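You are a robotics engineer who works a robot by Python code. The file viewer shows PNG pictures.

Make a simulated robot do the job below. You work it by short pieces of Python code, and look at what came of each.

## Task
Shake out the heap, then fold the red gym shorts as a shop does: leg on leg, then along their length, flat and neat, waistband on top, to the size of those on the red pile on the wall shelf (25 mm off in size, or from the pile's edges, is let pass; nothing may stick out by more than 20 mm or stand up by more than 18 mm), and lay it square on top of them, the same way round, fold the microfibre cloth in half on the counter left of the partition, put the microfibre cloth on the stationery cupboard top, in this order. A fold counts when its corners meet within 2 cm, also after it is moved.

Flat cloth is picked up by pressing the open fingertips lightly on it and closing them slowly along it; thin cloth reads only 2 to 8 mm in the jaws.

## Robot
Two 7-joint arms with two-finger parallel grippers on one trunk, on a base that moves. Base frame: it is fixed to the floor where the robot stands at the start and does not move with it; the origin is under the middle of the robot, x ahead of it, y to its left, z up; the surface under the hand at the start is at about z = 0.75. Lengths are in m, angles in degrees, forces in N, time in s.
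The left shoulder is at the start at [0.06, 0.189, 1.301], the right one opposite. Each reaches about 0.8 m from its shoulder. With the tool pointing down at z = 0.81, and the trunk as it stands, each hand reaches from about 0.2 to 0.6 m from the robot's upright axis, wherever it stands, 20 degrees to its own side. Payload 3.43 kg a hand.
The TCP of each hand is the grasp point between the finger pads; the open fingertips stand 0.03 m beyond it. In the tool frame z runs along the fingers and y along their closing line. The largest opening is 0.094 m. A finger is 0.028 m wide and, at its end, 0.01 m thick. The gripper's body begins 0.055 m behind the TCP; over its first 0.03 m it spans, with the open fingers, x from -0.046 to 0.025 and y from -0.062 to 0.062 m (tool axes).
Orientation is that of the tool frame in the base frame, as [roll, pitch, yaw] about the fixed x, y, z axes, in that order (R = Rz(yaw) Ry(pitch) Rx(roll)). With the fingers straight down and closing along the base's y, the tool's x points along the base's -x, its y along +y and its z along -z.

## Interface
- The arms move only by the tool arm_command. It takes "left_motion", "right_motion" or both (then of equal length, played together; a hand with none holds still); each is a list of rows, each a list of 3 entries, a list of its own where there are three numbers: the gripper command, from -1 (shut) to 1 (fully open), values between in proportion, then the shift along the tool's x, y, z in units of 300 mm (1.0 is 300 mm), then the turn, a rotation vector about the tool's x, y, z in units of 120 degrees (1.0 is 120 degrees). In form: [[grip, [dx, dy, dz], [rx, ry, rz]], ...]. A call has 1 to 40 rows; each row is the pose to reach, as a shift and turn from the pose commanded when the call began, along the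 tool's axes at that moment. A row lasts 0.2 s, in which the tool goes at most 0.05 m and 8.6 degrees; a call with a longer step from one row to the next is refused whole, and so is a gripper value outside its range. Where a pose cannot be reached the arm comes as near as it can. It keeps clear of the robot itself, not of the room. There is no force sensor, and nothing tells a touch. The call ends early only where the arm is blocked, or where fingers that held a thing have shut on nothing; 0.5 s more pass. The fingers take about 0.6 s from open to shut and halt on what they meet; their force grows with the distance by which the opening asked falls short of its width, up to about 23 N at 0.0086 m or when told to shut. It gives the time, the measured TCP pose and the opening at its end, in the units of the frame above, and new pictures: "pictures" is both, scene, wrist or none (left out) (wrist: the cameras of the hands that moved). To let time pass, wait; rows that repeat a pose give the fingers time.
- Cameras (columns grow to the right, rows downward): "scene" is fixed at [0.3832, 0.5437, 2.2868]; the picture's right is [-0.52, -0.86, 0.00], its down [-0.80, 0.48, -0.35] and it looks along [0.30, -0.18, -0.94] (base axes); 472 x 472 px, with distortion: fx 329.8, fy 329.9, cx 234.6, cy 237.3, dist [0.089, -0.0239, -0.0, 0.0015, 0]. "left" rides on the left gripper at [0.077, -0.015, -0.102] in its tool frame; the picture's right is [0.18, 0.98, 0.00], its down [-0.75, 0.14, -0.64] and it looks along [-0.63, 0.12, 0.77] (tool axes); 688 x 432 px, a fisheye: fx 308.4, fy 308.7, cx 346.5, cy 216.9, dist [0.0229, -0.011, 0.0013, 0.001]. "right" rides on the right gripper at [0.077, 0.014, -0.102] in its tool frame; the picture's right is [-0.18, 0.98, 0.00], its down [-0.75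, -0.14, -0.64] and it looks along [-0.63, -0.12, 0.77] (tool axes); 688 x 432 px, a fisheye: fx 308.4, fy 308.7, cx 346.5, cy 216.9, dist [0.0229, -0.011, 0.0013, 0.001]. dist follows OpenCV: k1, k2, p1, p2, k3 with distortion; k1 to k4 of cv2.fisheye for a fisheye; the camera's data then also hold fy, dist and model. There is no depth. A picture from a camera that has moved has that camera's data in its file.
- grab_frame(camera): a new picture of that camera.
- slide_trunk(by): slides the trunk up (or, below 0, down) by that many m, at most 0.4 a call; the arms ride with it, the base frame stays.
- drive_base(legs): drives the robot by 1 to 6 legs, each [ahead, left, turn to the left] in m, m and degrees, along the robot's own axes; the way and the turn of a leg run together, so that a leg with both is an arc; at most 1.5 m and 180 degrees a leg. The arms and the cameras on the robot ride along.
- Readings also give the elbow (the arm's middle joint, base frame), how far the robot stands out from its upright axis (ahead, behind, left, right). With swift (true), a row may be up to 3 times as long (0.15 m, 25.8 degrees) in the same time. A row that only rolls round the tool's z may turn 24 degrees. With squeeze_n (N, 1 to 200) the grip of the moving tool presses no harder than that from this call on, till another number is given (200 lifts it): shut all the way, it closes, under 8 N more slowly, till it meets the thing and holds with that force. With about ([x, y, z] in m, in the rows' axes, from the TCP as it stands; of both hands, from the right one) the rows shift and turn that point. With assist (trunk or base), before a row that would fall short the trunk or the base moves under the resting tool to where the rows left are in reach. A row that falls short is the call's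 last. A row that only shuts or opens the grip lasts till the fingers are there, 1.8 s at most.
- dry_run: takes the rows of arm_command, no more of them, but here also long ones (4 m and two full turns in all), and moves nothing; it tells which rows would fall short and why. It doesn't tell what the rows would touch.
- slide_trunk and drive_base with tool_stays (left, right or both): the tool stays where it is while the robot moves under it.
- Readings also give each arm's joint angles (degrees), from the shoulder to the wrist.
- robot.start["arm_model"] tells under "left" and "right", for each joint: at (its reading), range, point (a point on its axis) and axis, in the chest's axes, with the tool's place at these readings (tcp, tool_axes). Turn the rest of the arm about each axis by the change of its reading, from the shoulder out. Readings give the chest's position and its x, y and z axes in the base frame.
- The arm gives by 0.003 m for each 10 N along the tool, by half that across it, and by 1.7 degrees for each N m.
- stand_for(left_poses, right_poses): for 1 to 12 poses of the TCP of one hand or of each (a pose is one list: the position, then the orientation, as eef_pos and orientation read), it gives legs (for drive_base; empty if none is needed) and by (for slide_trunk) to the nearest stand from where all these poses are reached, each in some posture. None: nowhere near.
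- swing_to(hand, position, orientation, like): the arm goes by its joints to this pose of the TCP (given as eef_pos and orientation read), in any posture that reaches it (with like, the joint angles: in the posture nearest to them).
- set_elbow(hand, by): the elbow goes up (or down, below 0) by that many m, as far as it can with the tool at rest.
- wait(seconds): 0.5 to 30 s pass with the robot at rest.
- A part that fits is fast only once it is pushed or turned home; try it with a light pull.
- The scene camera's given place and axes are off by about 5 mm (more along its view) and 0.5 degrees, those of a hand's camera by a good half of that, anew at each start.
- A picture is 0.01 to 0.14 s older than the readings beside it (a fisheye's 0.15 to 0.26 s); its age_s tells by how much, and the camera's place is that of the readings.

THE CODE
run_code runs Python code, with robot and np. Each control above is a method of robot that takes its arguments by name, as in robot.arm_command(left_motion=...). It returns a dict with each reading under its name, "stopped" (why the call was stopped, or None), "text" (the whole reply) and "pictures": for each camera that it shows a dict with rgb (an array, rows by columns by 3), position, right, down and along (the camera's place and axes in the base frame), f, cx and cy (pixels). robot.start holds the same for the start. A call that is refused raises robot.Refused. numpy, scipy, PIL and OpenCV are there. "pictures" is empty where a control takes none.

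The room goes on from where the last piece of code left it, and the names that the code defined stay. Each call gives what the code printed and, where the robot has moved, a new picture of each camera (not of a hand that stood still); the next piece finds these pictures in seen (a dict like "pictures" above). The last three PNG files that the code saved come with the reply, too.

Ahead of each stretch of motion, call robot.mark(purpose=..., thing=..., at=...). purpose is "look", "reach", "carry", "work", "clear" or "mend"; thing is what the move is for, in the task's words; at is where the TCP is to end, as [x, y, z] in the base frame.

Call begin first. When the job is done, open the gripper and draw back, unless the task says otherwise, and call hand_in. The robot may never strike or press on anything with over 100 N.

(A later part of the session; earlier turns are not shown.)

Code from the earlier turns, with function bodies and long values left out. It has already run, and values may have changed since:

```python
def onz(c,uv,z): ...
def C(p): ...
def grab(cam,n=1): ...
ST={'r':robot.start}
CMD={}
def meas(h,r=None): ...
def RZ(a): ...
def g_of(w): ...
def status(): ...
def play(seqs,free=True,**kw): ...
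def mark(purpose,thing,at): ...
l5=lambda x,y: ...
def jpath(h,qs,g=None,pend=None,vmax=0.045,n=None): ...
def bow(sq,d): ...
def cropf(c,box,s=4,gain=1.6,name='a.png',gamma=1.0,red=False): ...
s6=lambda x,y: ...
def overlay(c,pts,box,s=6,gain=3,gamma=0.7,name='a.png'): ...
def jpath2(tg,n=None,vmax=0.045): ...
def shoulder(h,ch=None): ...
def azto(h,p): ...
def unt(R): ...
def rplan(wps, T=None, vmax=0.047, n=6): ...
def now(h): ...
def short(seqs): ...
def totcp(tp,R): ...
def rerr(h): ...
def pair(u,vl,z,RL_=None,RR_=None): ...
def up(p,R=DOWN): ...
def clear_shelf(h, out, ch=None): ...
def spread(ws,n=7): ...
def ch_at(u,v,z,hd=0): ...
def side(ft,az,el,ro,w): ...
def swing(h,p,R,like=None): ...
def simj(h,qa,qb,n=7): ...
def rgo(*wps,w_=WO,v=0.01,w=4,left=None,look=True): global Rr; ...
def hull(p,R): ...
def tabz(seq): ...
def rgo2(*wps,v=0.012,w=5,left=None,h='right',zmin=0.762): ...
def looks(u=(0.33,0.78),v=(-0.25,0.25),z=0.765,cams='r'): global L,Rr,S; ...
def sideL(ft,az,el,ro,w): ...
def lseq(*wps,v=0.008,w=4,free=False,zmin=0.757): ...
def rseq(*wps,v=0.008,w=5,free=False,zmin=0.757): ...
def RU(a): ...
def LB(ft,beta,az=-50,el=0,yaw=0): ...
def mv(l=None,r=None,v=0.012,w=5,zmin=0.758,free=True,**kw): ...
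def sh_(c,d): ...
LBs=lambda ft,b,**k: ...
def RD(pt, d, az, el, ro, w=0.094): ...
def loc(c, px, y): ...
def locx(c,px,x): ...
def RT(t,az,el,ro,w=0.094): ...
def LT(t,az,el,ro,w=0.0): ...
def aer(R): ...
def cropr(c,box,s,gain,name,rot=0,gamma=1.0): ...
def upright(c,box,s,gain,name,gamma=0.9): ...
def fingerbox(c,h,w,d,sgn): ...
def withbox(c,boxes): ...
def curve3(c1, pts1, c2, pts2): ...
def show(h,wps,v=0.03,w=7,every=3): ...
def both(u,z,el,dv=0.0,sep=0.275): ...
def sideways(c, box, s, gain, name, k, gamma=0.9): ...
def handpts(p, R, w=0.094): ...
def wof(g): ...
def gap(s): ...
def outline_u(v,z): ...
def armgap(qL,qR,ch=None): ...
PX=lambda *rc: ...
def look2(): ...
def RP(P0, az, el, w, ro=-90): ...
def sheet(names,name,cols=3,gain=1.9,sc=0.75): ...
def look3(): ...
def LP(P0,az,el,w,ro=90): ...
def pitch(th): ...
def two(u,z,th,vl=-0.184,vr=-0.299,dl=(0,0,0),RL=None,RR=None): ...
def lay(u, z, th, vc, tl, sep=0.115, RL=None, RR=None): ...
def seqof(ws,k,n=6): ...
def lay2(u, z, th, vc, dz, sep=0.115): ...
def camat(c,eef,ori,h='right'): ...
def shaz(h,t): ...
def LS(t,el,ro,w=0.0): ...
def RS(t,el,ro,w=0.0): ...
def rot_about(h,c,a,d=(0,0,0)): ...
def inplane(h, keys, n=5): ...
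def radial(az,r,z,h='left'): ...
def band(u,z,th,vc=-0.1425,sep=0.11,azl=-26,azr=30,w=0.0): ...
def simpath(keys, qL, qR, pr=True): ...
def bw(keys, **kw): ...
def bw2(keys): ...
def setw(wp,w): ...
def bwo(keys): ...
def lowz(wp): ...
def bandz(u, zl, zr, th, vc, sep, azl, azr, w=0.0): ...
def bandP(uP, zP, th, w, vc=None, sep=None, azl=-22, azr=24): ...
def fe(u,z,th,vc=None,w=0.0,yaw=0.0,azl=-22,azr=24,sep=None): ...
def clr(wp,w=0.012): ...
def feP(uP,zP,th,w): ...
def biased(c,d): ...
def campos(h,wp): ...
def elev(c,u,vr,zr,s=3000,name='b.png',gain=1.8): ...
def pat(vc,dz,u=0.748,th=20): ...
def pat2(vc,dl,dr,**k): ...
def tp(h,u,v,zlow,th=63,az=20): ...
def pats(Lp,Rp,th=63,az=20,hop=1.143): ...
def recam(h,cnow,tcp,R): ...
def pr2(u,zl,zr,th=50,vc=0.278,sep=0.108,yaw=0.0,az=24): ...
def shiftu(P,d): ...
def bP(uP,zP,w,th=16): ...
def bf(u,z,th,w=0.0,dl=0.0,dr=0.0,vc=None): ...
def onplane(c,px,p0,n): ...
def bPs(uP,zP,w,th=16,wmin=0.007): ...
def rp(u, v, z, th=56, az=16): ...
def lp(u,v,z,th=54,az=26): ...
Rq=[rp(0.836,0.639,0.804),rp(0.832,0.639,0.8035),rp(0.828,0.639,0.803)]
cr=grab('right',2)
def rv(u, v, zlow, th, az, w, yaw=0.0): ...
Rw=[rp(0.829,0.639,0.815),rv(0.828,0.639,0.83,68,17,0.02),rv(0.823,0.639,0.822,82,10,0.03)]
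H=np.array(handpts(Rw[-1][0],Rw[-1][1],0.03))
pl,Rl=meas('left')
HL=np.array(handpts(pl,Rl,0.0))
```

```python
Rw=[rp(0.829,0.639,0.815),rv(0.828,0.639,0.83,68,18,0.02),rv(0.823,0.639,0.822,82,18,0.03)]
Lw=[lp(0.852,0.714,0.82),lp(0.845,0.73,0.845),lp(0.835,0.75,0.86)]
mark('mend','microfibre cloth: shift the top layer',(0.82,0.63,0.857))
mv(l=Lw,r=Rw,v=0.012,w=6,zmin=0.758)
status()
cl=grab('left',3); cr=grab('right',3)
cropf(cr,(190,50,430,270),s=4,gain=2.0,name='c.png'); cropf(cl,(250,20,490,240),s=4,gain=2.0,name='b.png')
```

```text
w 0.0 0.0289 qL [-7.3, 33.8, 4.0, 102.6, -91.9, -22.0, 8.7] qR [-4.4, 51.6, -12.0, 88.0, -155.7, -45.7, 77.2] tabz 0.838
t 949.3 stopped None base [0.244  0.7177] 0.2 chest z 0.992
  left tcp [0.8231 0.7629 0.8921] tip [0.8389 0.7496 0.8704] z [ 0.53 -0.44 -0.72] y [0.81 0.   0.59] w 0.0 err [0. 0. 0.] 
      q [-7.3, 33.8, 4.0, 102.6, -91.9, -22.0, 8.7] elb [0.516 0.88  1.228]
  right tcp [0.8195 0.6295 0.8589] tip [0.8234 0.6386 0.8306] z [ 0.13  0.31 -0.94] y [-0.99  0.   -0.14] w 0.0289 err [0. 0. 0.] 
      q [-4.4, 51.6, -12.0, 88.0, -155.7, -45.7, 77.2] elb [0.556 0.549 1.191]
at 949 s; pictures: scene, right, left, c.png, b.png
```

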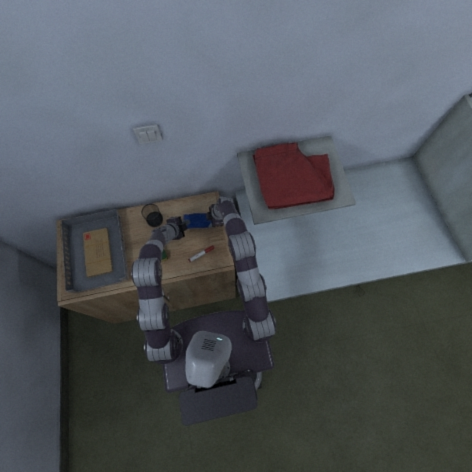

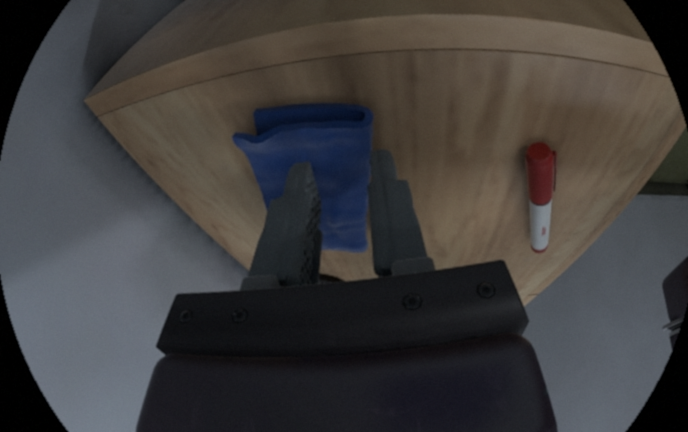

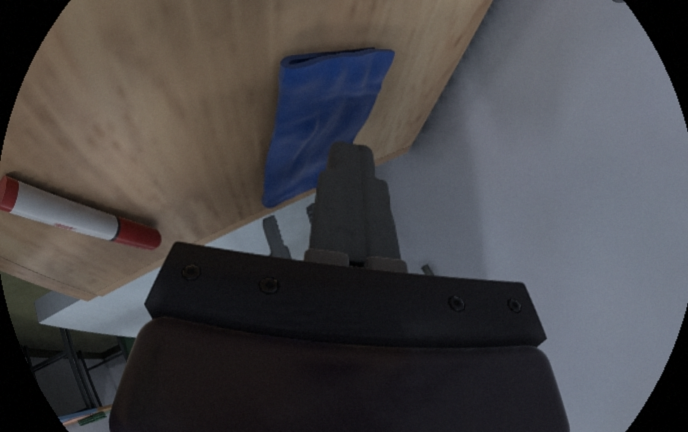

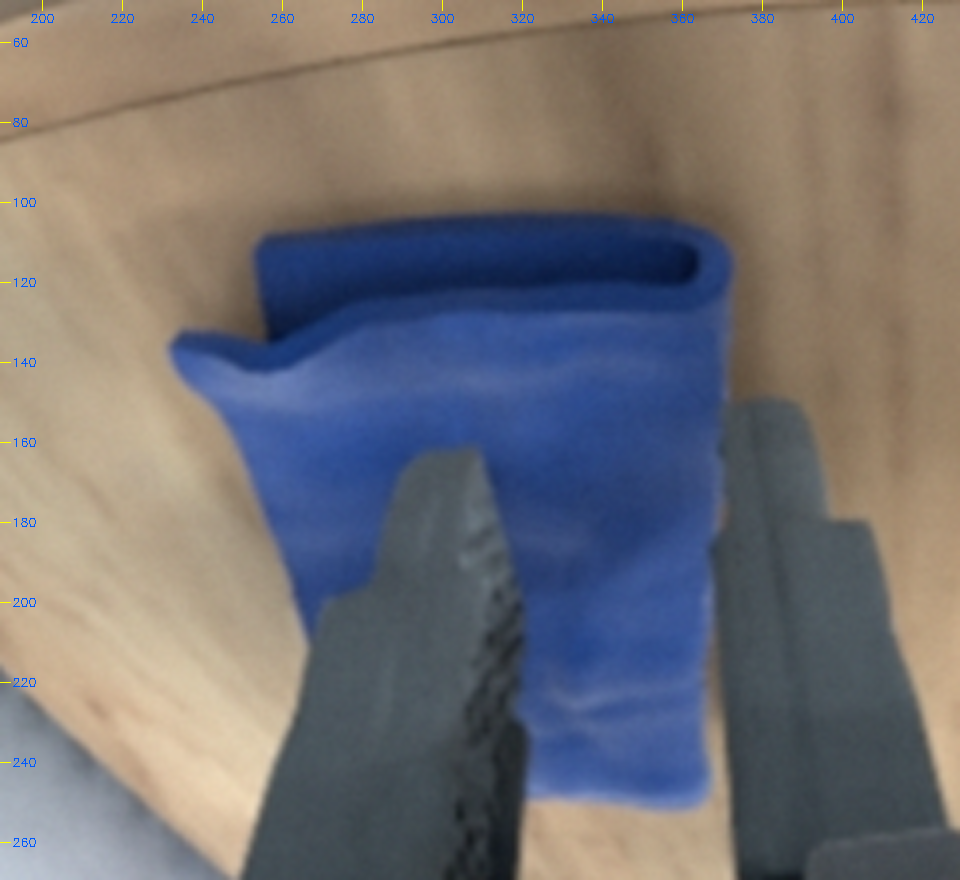

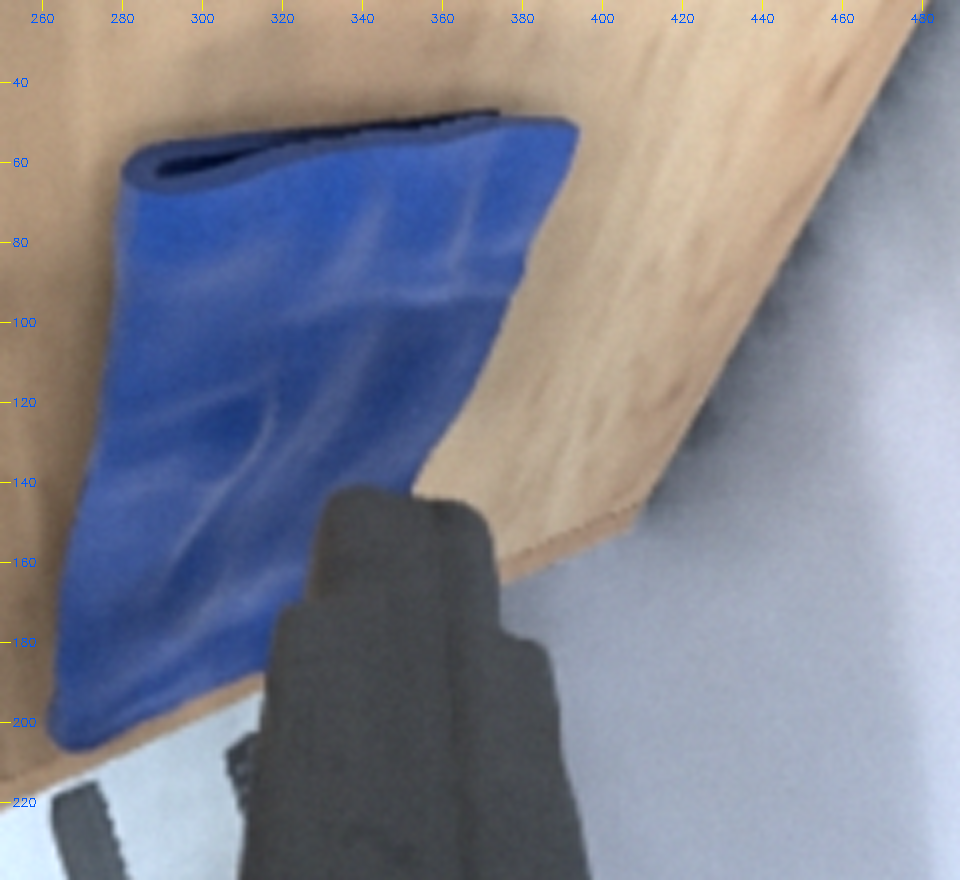

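```python
for px in [(372.5,117),(371,145),(369,180),(366,215),(367,245)]: print(px,np.round(C(onz(cr,px,0.803)),4))
print('low',np.round(C(onz(cr,(254.5,110),0.7975)),4),'top',np.round(C(onz(cr,(233,135),0.8087)),4))
print('top edge at loop',np.round(C(onz(cr,(355,127),0.809)),4))
r_b=cr
```

```text
(372.5, 117) [[0.8098 0.6304 0.803 ]]
(371, 145) [[0.8132 0.6513 0.803 ]]
(369, 180) [[0.8183 0.6838 0.803 ]]
(366, 215) [[0.8259 0.7273 0.803 ]]
(367, 245) [[0.8316 0.78   0.803 ]]
low [[0.8754 0.6203 0.7975]] top [[0.8891 0.627  0.8087]]
top edge at loop [[0.8189 0.6312 0.809 ]]
at 949 s; pictures: none, as the robot has not moved
```

```python
YW=-8
def rq(u,z,w,th=82,v=0.643):
    wp=rv(u,v+ (u-0.8195)*np.tan(np.radians(YW)),0.9,th,19,max(w,0.0091),YW)
    base=rv(0.8195,0.643,z,82,19,0.024,YW)
    return (np.array([wp[0][0],wp[0][1],base[0][2]]),wp[1],(-1.0 if w<0.009 else w/0.094*2-1))
Rw=[rq(0.8195,0.812,0.024),rq(0.8195,0.803,0.024),rq(0.8195,0.7985,0.024)]
print(short if False else '', show('right',Rw))
```

```text
right rows 3 short []
0 [  -5.   50.  -11.   91. -154.  -41.   80.] err 0.000 0.0 elb [0.55 0.55 1.19] wr [0.78 0.57 1.04]
2 [  -5.   51.  -10.   92. -152.  -38.   80.] err 0.000 0.0 elb [0.56 0.55 1.19] wr [0.78 0.57 1.03]
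shelf 0.105
 {'right': [(array([0.8148, 0.6334, 0.8517]), array([[-0.0489, -0.9856,  0.1619],
       [-0.9472,  0.0972,  0.3054],
       [-0.3168, -0.1384, -0.9383]]), -0.450558051321009), (array([0.8142, 0.6339, 0.8408]), array([[-0.0867, -0.9806,  0.1756],
       [-0.9426,  0.1378,  0.3041],
       [-0.3224, -0.1392, -0.9363]]), -0.4893617021276596), (array([0.8142, 0.6339, 0.8342]), array([[-0.0867, -0.9806,  0.1756],
       [-0.9426,  0.1378,  0.3041],
       [-0.3224, -0.1392, -0.9363]]), -0.4893617021276596)]}
at 949 s; pictures: scene
```

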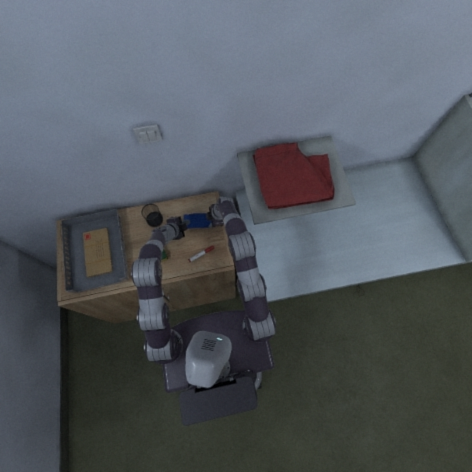

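```python
mark('mend','microfibre cloth: shift the top layer',(0.814,0.634,0.834))
play({'right':Rw}); print(ST['err'])
cr=grab('right',2); cropf(cr,(190,70,430,270),s=4,gain=2.0,name='b.png')
Rw2=[rq(0.818,0.7988,0.019),rq(0.8162,0.799,0.014)]
play({'right':Rw2}); status(); print(ST['err'])
cr=grab('right',2); cropf(cr,(190,70,430,270),s=4,gain=2.0,name='c.png')
```

```text
{'right': array([-0.0006,  0.0003, -0.0005])}
t 951.1 stopped None base [0.244  0.7177] 0.2 chest z 0.992
  left tcp [0.8233 0.763  0.8918] tip [0.8391 0.7497 0.8701] z [ 0.53 -0.44 -0.72] y [0.81 0.   0.59] w 0.0 err [ 0.0002  0.0001 -0.0003] 
      q [-7.3, 33.8, 4.0, 102.6, -92.0, -21.9, 8.8] elb [0.516 0.88  1.228]
  right tcp [0.8109 0.6337 0.8342] tip [0.8163 0.6428 0.8061] z [ 0.18  0.3  -0.94] y [-0.98  0.14 -0.14] w 0.0141 err [0. 0. 0.] 
      q [-5.2, 50.0, -9.3, 93.6, -151.3, -36.5, 80.1] elb [0.555 0.552 1.192]
{'right': array([-0.0001, -0.0006, -0.0005])}
at 951 s; pictures: scene, right, b.png, c.png
```

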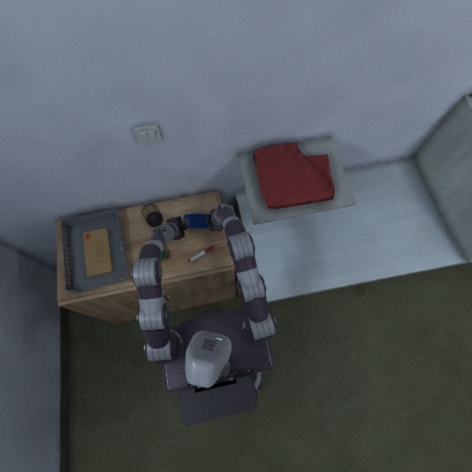

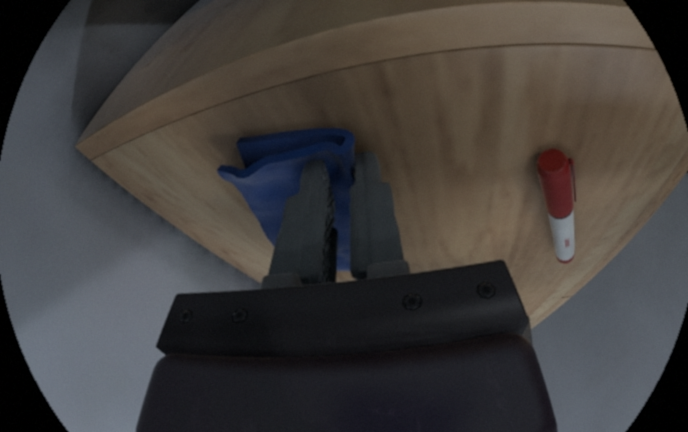

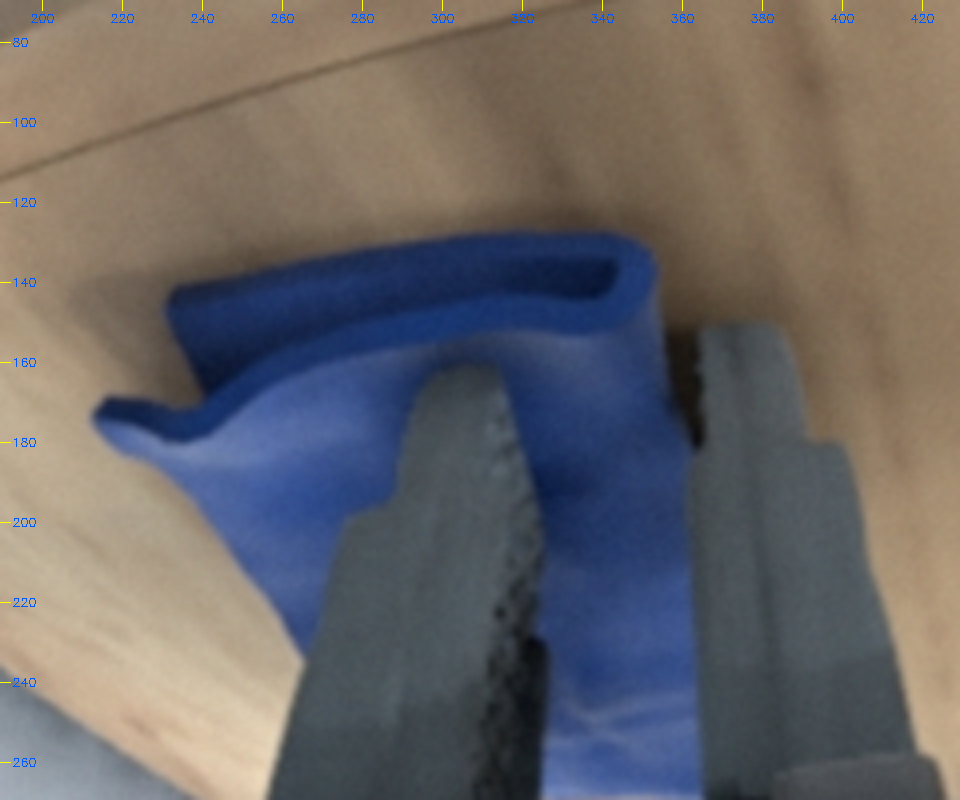

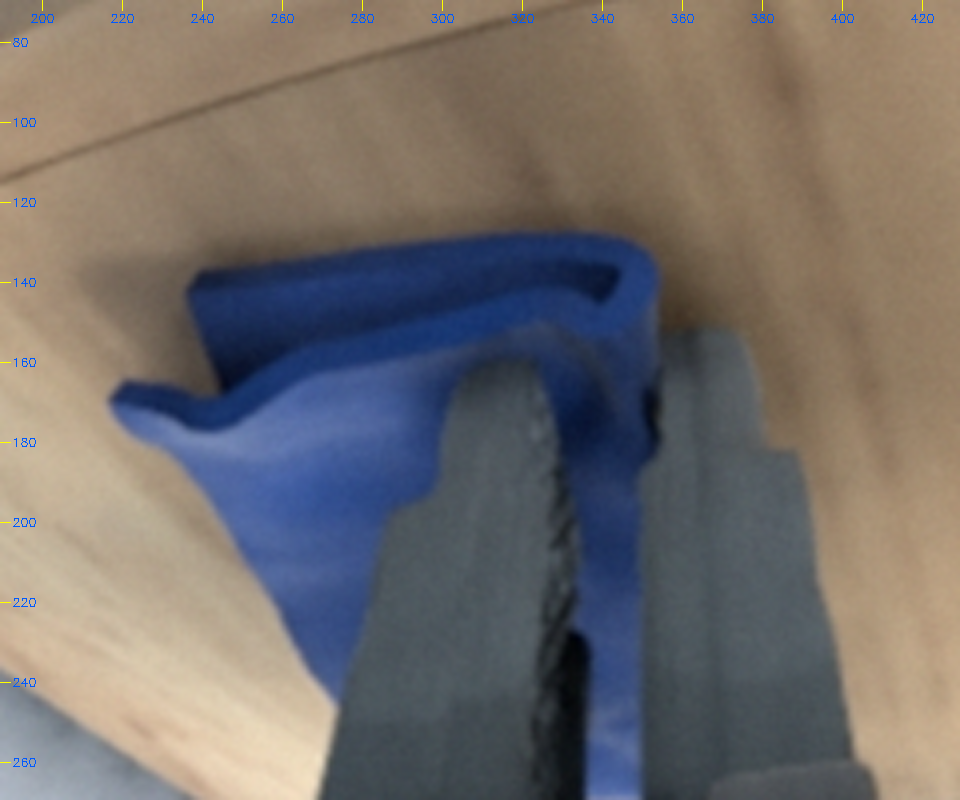

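```python
Rw3=[rq(0.8155,0.7992,0.010),rq(0.815,0.7995,0.0),rq(0.815,0.7995,0.0)]
play({'right':Rw3}); status(); print(ST['err'])
cr=grab('right',2); cropf(cr,(190,70,430,270),s=4,gain=2.0,name='c.png')
```

```text
t 952.4 stopped None base [0.244  0.7177] 0.2 chest z 0.992
  left tcp [0.8233 0.763  0.8919] tip [0.8391 0.7497 0.8702] z [ 0.53 -0.44 -0.72] y [0.81 0.   0.59] w 0.0 err [ 0.0002  0.0001 -0.0002] 
      q [-7.3, 33.8, 4.0, 102.6, -92.0, -21.9, 8.8] elb [0.516 0.88  1.228]
  right tcp [0.8101 0.6349 0.8358] tip [0.8153 0.6441 0.8077] z [ 0.17  0.31 -0.94] y [-0.98  0.14 -0.13] w 0.0046 err [0. 0. 0.] 
      q [-5.3, 50.1, -9.4, 93.3, -151.7, -37.3, 80.8] elb [0.554 0.553 1.192]
{'right': array([0.0004, 0.0004, 0.0006])}
at 952 s; pictures: scene, right, c.png
```

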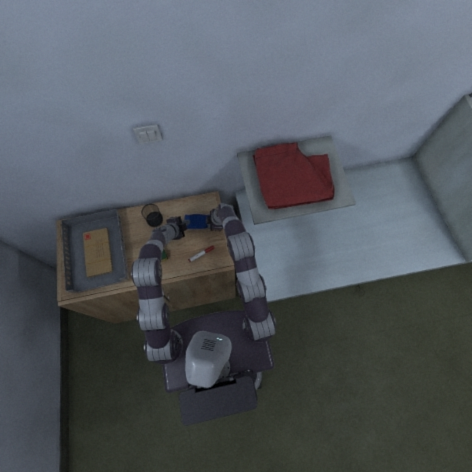

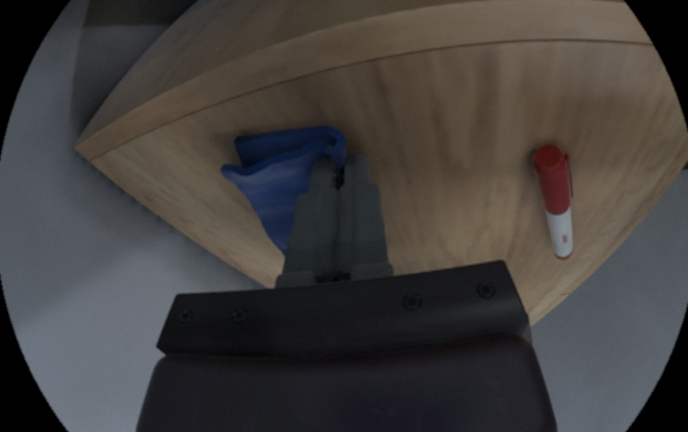

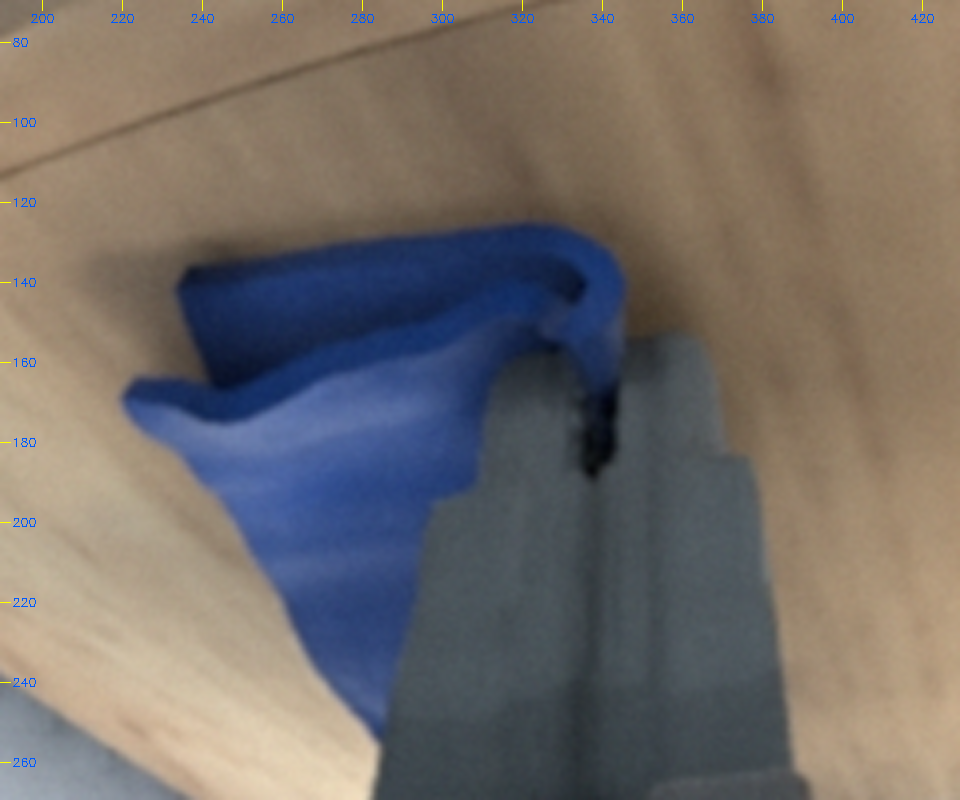

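```python
def rr(u,z,th,w):
    wp=rv(u,0.644+(u-0.815)*np.tan(np.radians(YW)),z,th,19,max(w,0.0091),YW)
    if w<0.009:
        wp=(wp[0],wp[1],-1.0)
    return wp
Rw=[rr(0.813,0.7995,75,0),rr(0.811,0.7995,68,0),rr(0.808,0.7995,62,0),rr(0.808,0.7995,62,0)]
Ro=[rr(0.808,0.7995,62,0.016),rr(0.806,0.800,62,0.026),rr(0.806,0.807,64,0.03),rr(0.812,0.82,68,0.03),rr(0.822,0.83,72,0.03)]
for w in Rw[-1:]+Ro:
    H=np.array(handpts(w[0],w[1],0.03)); m=H[:,0]<0.735; print(round(H[m,2].min(),3) if m.any() else None,end=' ')
play({'right':Rw})
cr=grab('right',2); cropf(cr,(190,70,430,270),s=4,gain=2.0,name='b.png')
play({'right':Ro}); status()
cr=grab('right',3); cl=grab('left',3); cropf(cr,(190,50,430,270),s=4,gain=2.0,name='c.png')
```

```text
0.845 0.847 0.849 0.86 0.877 0.892 t 954.9 stopped None base [0.244  0.7177] 0.2 chest z 0.992
  left tcp [0.8236 0.7631 0.8917] tip [0.8394 0.7498 0.87  ] z [ 0.53 -0.44 -0.72] y [0.81 0.   0.59] w 0.0 err [ 0.0005  0.0002 -0.0004] 
      q [-7.3, 33.9, 4.0, 102.6, -92.0, -21.9, 8.8] elb [0.516 0.88  1.228]
  right tcp [0.8122 0.6346 0.8691] tip [0.8222 0.643  0.8421] z [ 0.33  0.28 -0.9 ] y [-0.94  0.14 -0.31] w 0.03 err [0. 0. 0.] 
      q [-6.3, 43.9, -11.5, 102.7, -147.4, -26.6, 74.4] elb [0.527 0.554 1.222]
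at 955 s; pictures: scene, right, b.png, c.png
```

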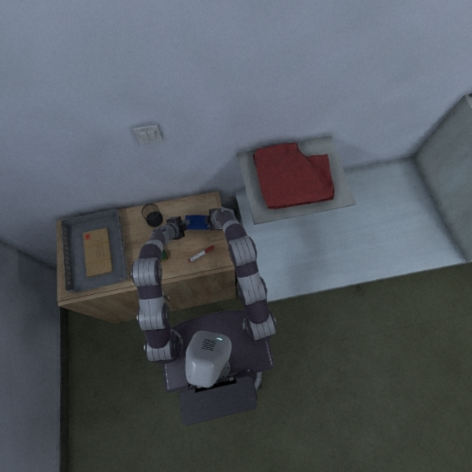

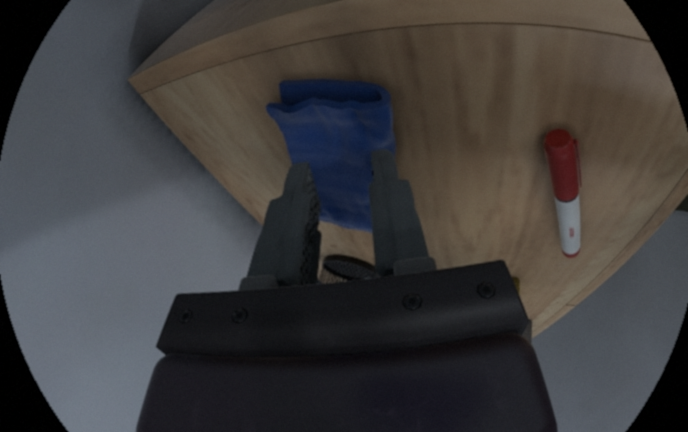

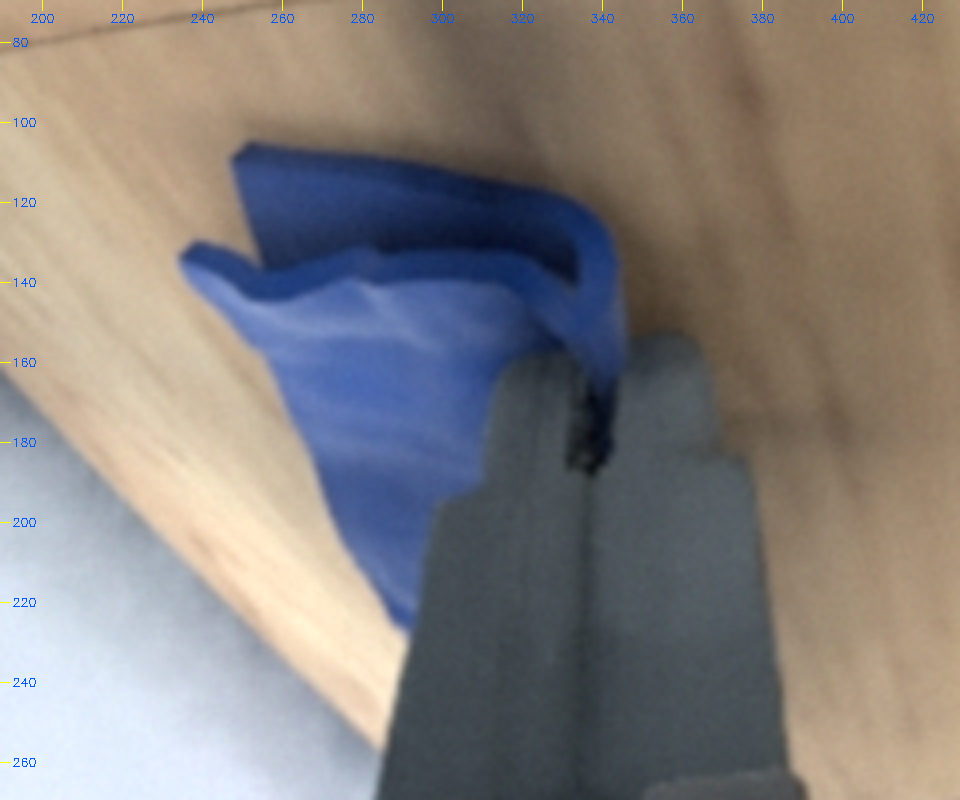

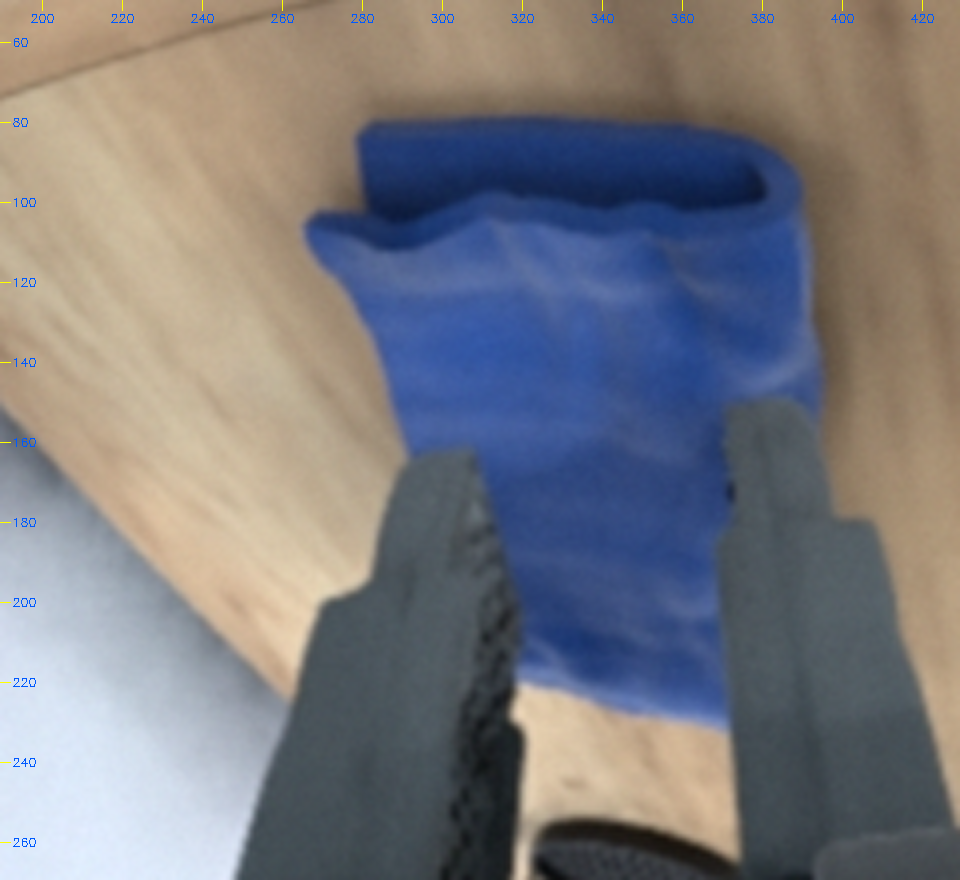

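```python
status()
a=C(onz(cr,(280.5,81.5),0.7975)); b=C(onz(cr,(267.5,104),0.808))
print(a,b,np.linalg.norm(np.array(a)-np.array(b)))
for z in (0.80,0.803,0.806,0.81,0.812):
    b=C(onz(cr,(267.5,104),z)); print(z,np.round(np.array(b)-np.array(a),4),np.linalg.norm(np.array(a)-np.array(b)))
from PIL import Image
Image.fromarray(cr['rgb']).resize((1376,864),Image.LANCZOS).save('cr.png')
Image.fromarray(cl['rgb']).resize((1376,864),Image.LANCZOS).save('cl.png')
```

```text
t 954.9 stopped None base [0.244  0.7177] 0.2 chest z 0.992
  left tcp [0.8236 0.7631 0.8917] tip [0.8394 0.7498 0.87  ] z [ 0.53 -0.44 -0.72] y [0.81 0.   0.59] w 0.0 err [ 0.0005  0.0002 -0.0004] 
      q [-7.3, 33.9, 4.0, 102.6, -92.0, -21.9, 8.8] elb [0.516 0.88  1.228]
  right tcp [0.8122 0.6346 0.8691] tip [0.8222 0.643  0.8421] z [ 0.33  0.28 -0.9 ] y [-0.94  0.14 -0.31] w 0.03 err [0. 0. 0.] 
      q [-6.3, 43.9, -11.5, 102.7, -147.4, -26.6, 74.4] elb [0.527 0.554 1.222]
[[0.8664 0.615  0.7975]] [[0.8749 0.6224 0.808 ]] 0.015434325383626895
0.8 [[0.0159 0.013  0.0025]] 0.020692982920174442
0.803 [[0.0131 0.0109 0.0055]] 0.017943356475102108
0.806 [[0.0104 0.0088 0.0085]] 0.01605364842526033
0.81 [[0.0068 0.006  0.0125]] 0.015407137227223672
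0.812 [[0.0049 0.0045 0.0145]] 0.015975107518710643
at 955 s; pictures: cr.png, cl.png
```

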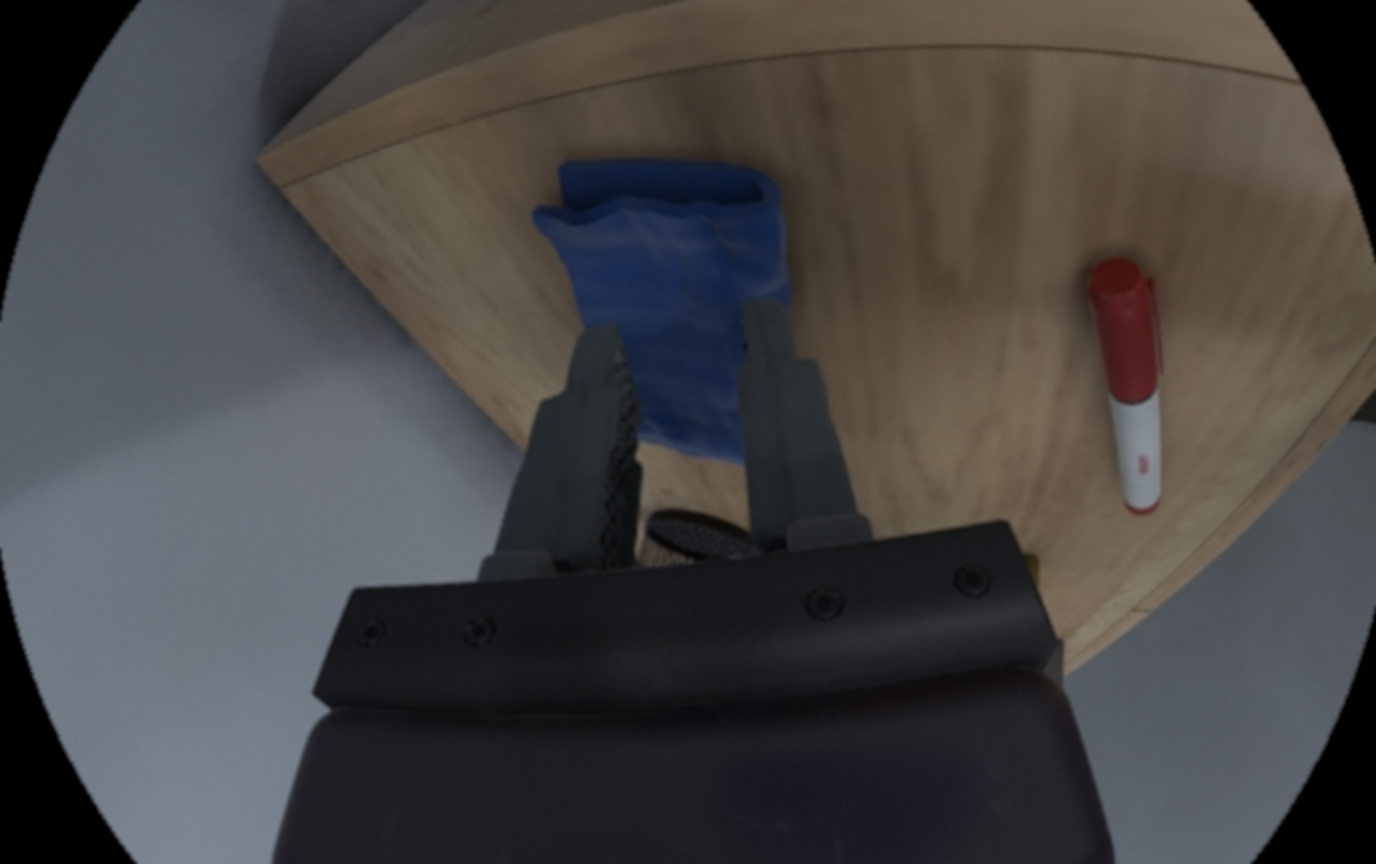

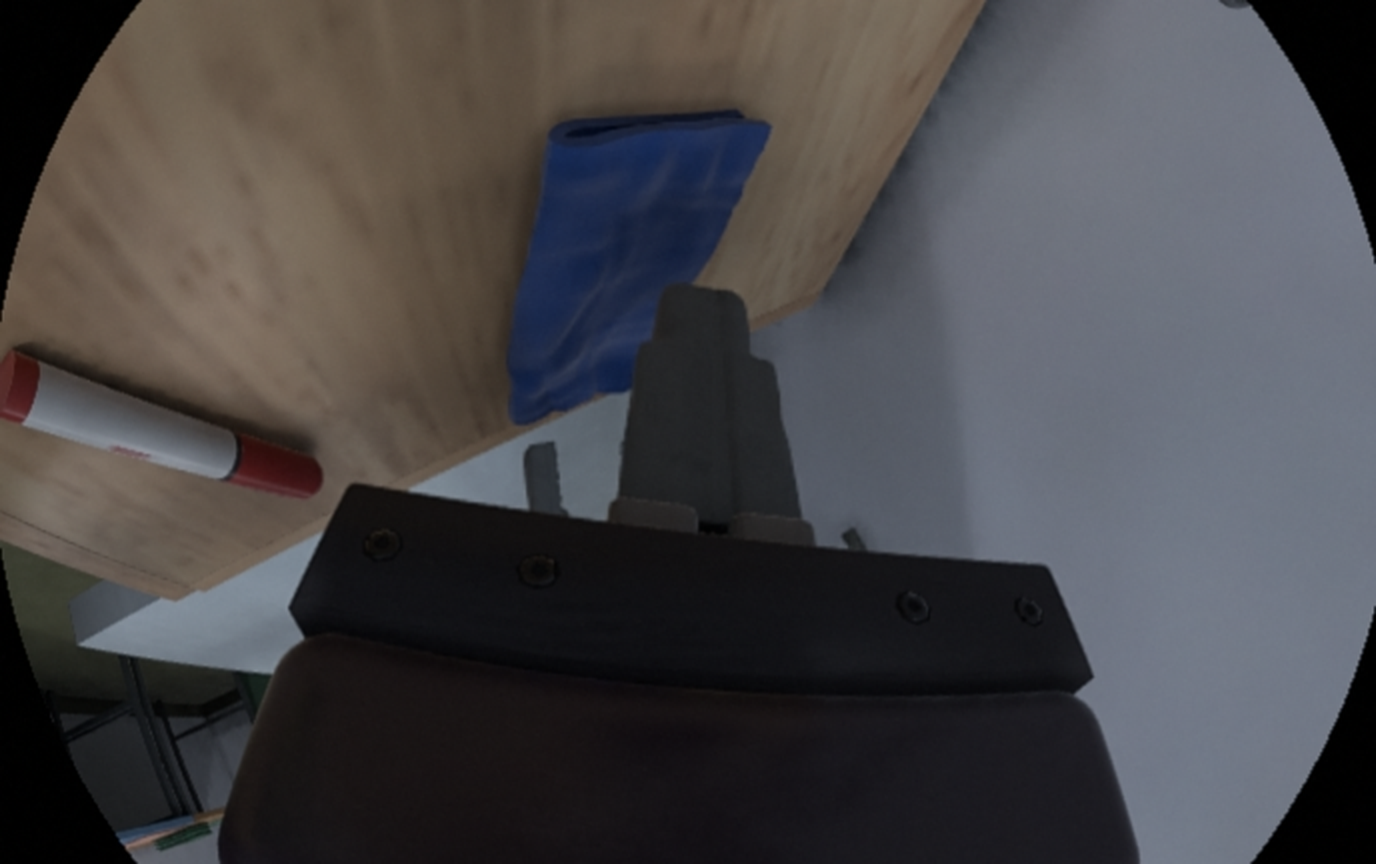

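```python
cr0=cr; cl0=cl
print(C(np.array(cr['position'])),C(np.array(cl['position'])))
pl,Rl=CMD['left'][0],CMD['left'][1]; pr,Rr=CMD['right'][0],CMD['right'][1]
print(CMD)
L=[(pl+np.array([-0.05,0.02,0.035]),Rl,0.0)]
Rw=[(pr+np.array([-0.05,0.0,0.015]),Rr,g_of(0.047))]
show('left',L); show('right',Rw)
```

```text
[0.7615 0.5347 0.9322] [0.7778 0.8772 0.9293]
{'left': (array([0.8231, 0.7629, 0.8921]), array([[ 0.2585,  0.8098,  0.5267],
       [ 0.8958,  0.0031, -0.4445],
       [-0.3616,  0.5867, -0.7246]])), 'right': (array([0.8122, 0.6346, 0.8691]), array([[-0.0365, -0.9421,  0.3332],
       [-0.9509,  0.1353,  0.2784],
       [-0.3074, -0.3067, -0.9008]]))}
left rows 3 short []
0 [ -7.  30.   5. 106. -91. -22.   8.] err 0.000 0.0 elb [0.5  0.88 1.24] wr [0.7  0.86 1.05]
2 [ -5.  22.   5. 114. -92. -23.   7.] err 0.000 0.0 elb [0.47 0.89 1.26] wr [0.67 0.87 1.08]
shelf 0.345
right rows 2 short []
0 [  -7.   39.  -11.  109. -145.  -25.   72.] err 0.000 0.0 elb [0.51 0.55 1.24] wr [0.72 0.58 1.06]
1 [  -7.   35.  -10.  114. -142.  -23.   70.] err 0.000 0.0 elb [0.49 0.55 1.25] wr [0.69 0.58 1.07]
shelf 0.114
at 955 s; pictures: scene
```

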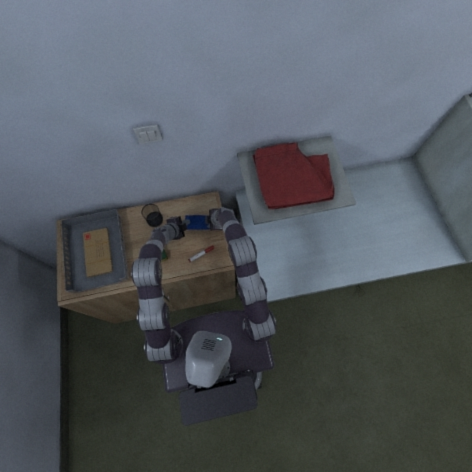

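```python
mark('clear','microfibre cloth',Rw[0][0])
mv(l=L,r=Rw,v=0.02,w=5)
cr1=grab('right',4); cl1=grab('left',4)
cropf(cr1,(160,30,420,230),s=5,gain=2.0,name='a.png')
cropf(cr0,(220,40,420,200),s=6,gain=2.0,name='b.png')
cropf(cl1,(260,20,520,220),s=5,gain=2.0,name='c.png')
```

```text
w 0.0471 0.0471 qL [-5.1, 22.1, 5.1, 113.8, -91.9, -23.2, 7.1] qR [-7.2, 34.1, -9.2, 114.7, -141.8, -22.3, 69.0] tabz 0.892
at 956 s; pictures: scene, right, left, a.png, b.png, c.png
```

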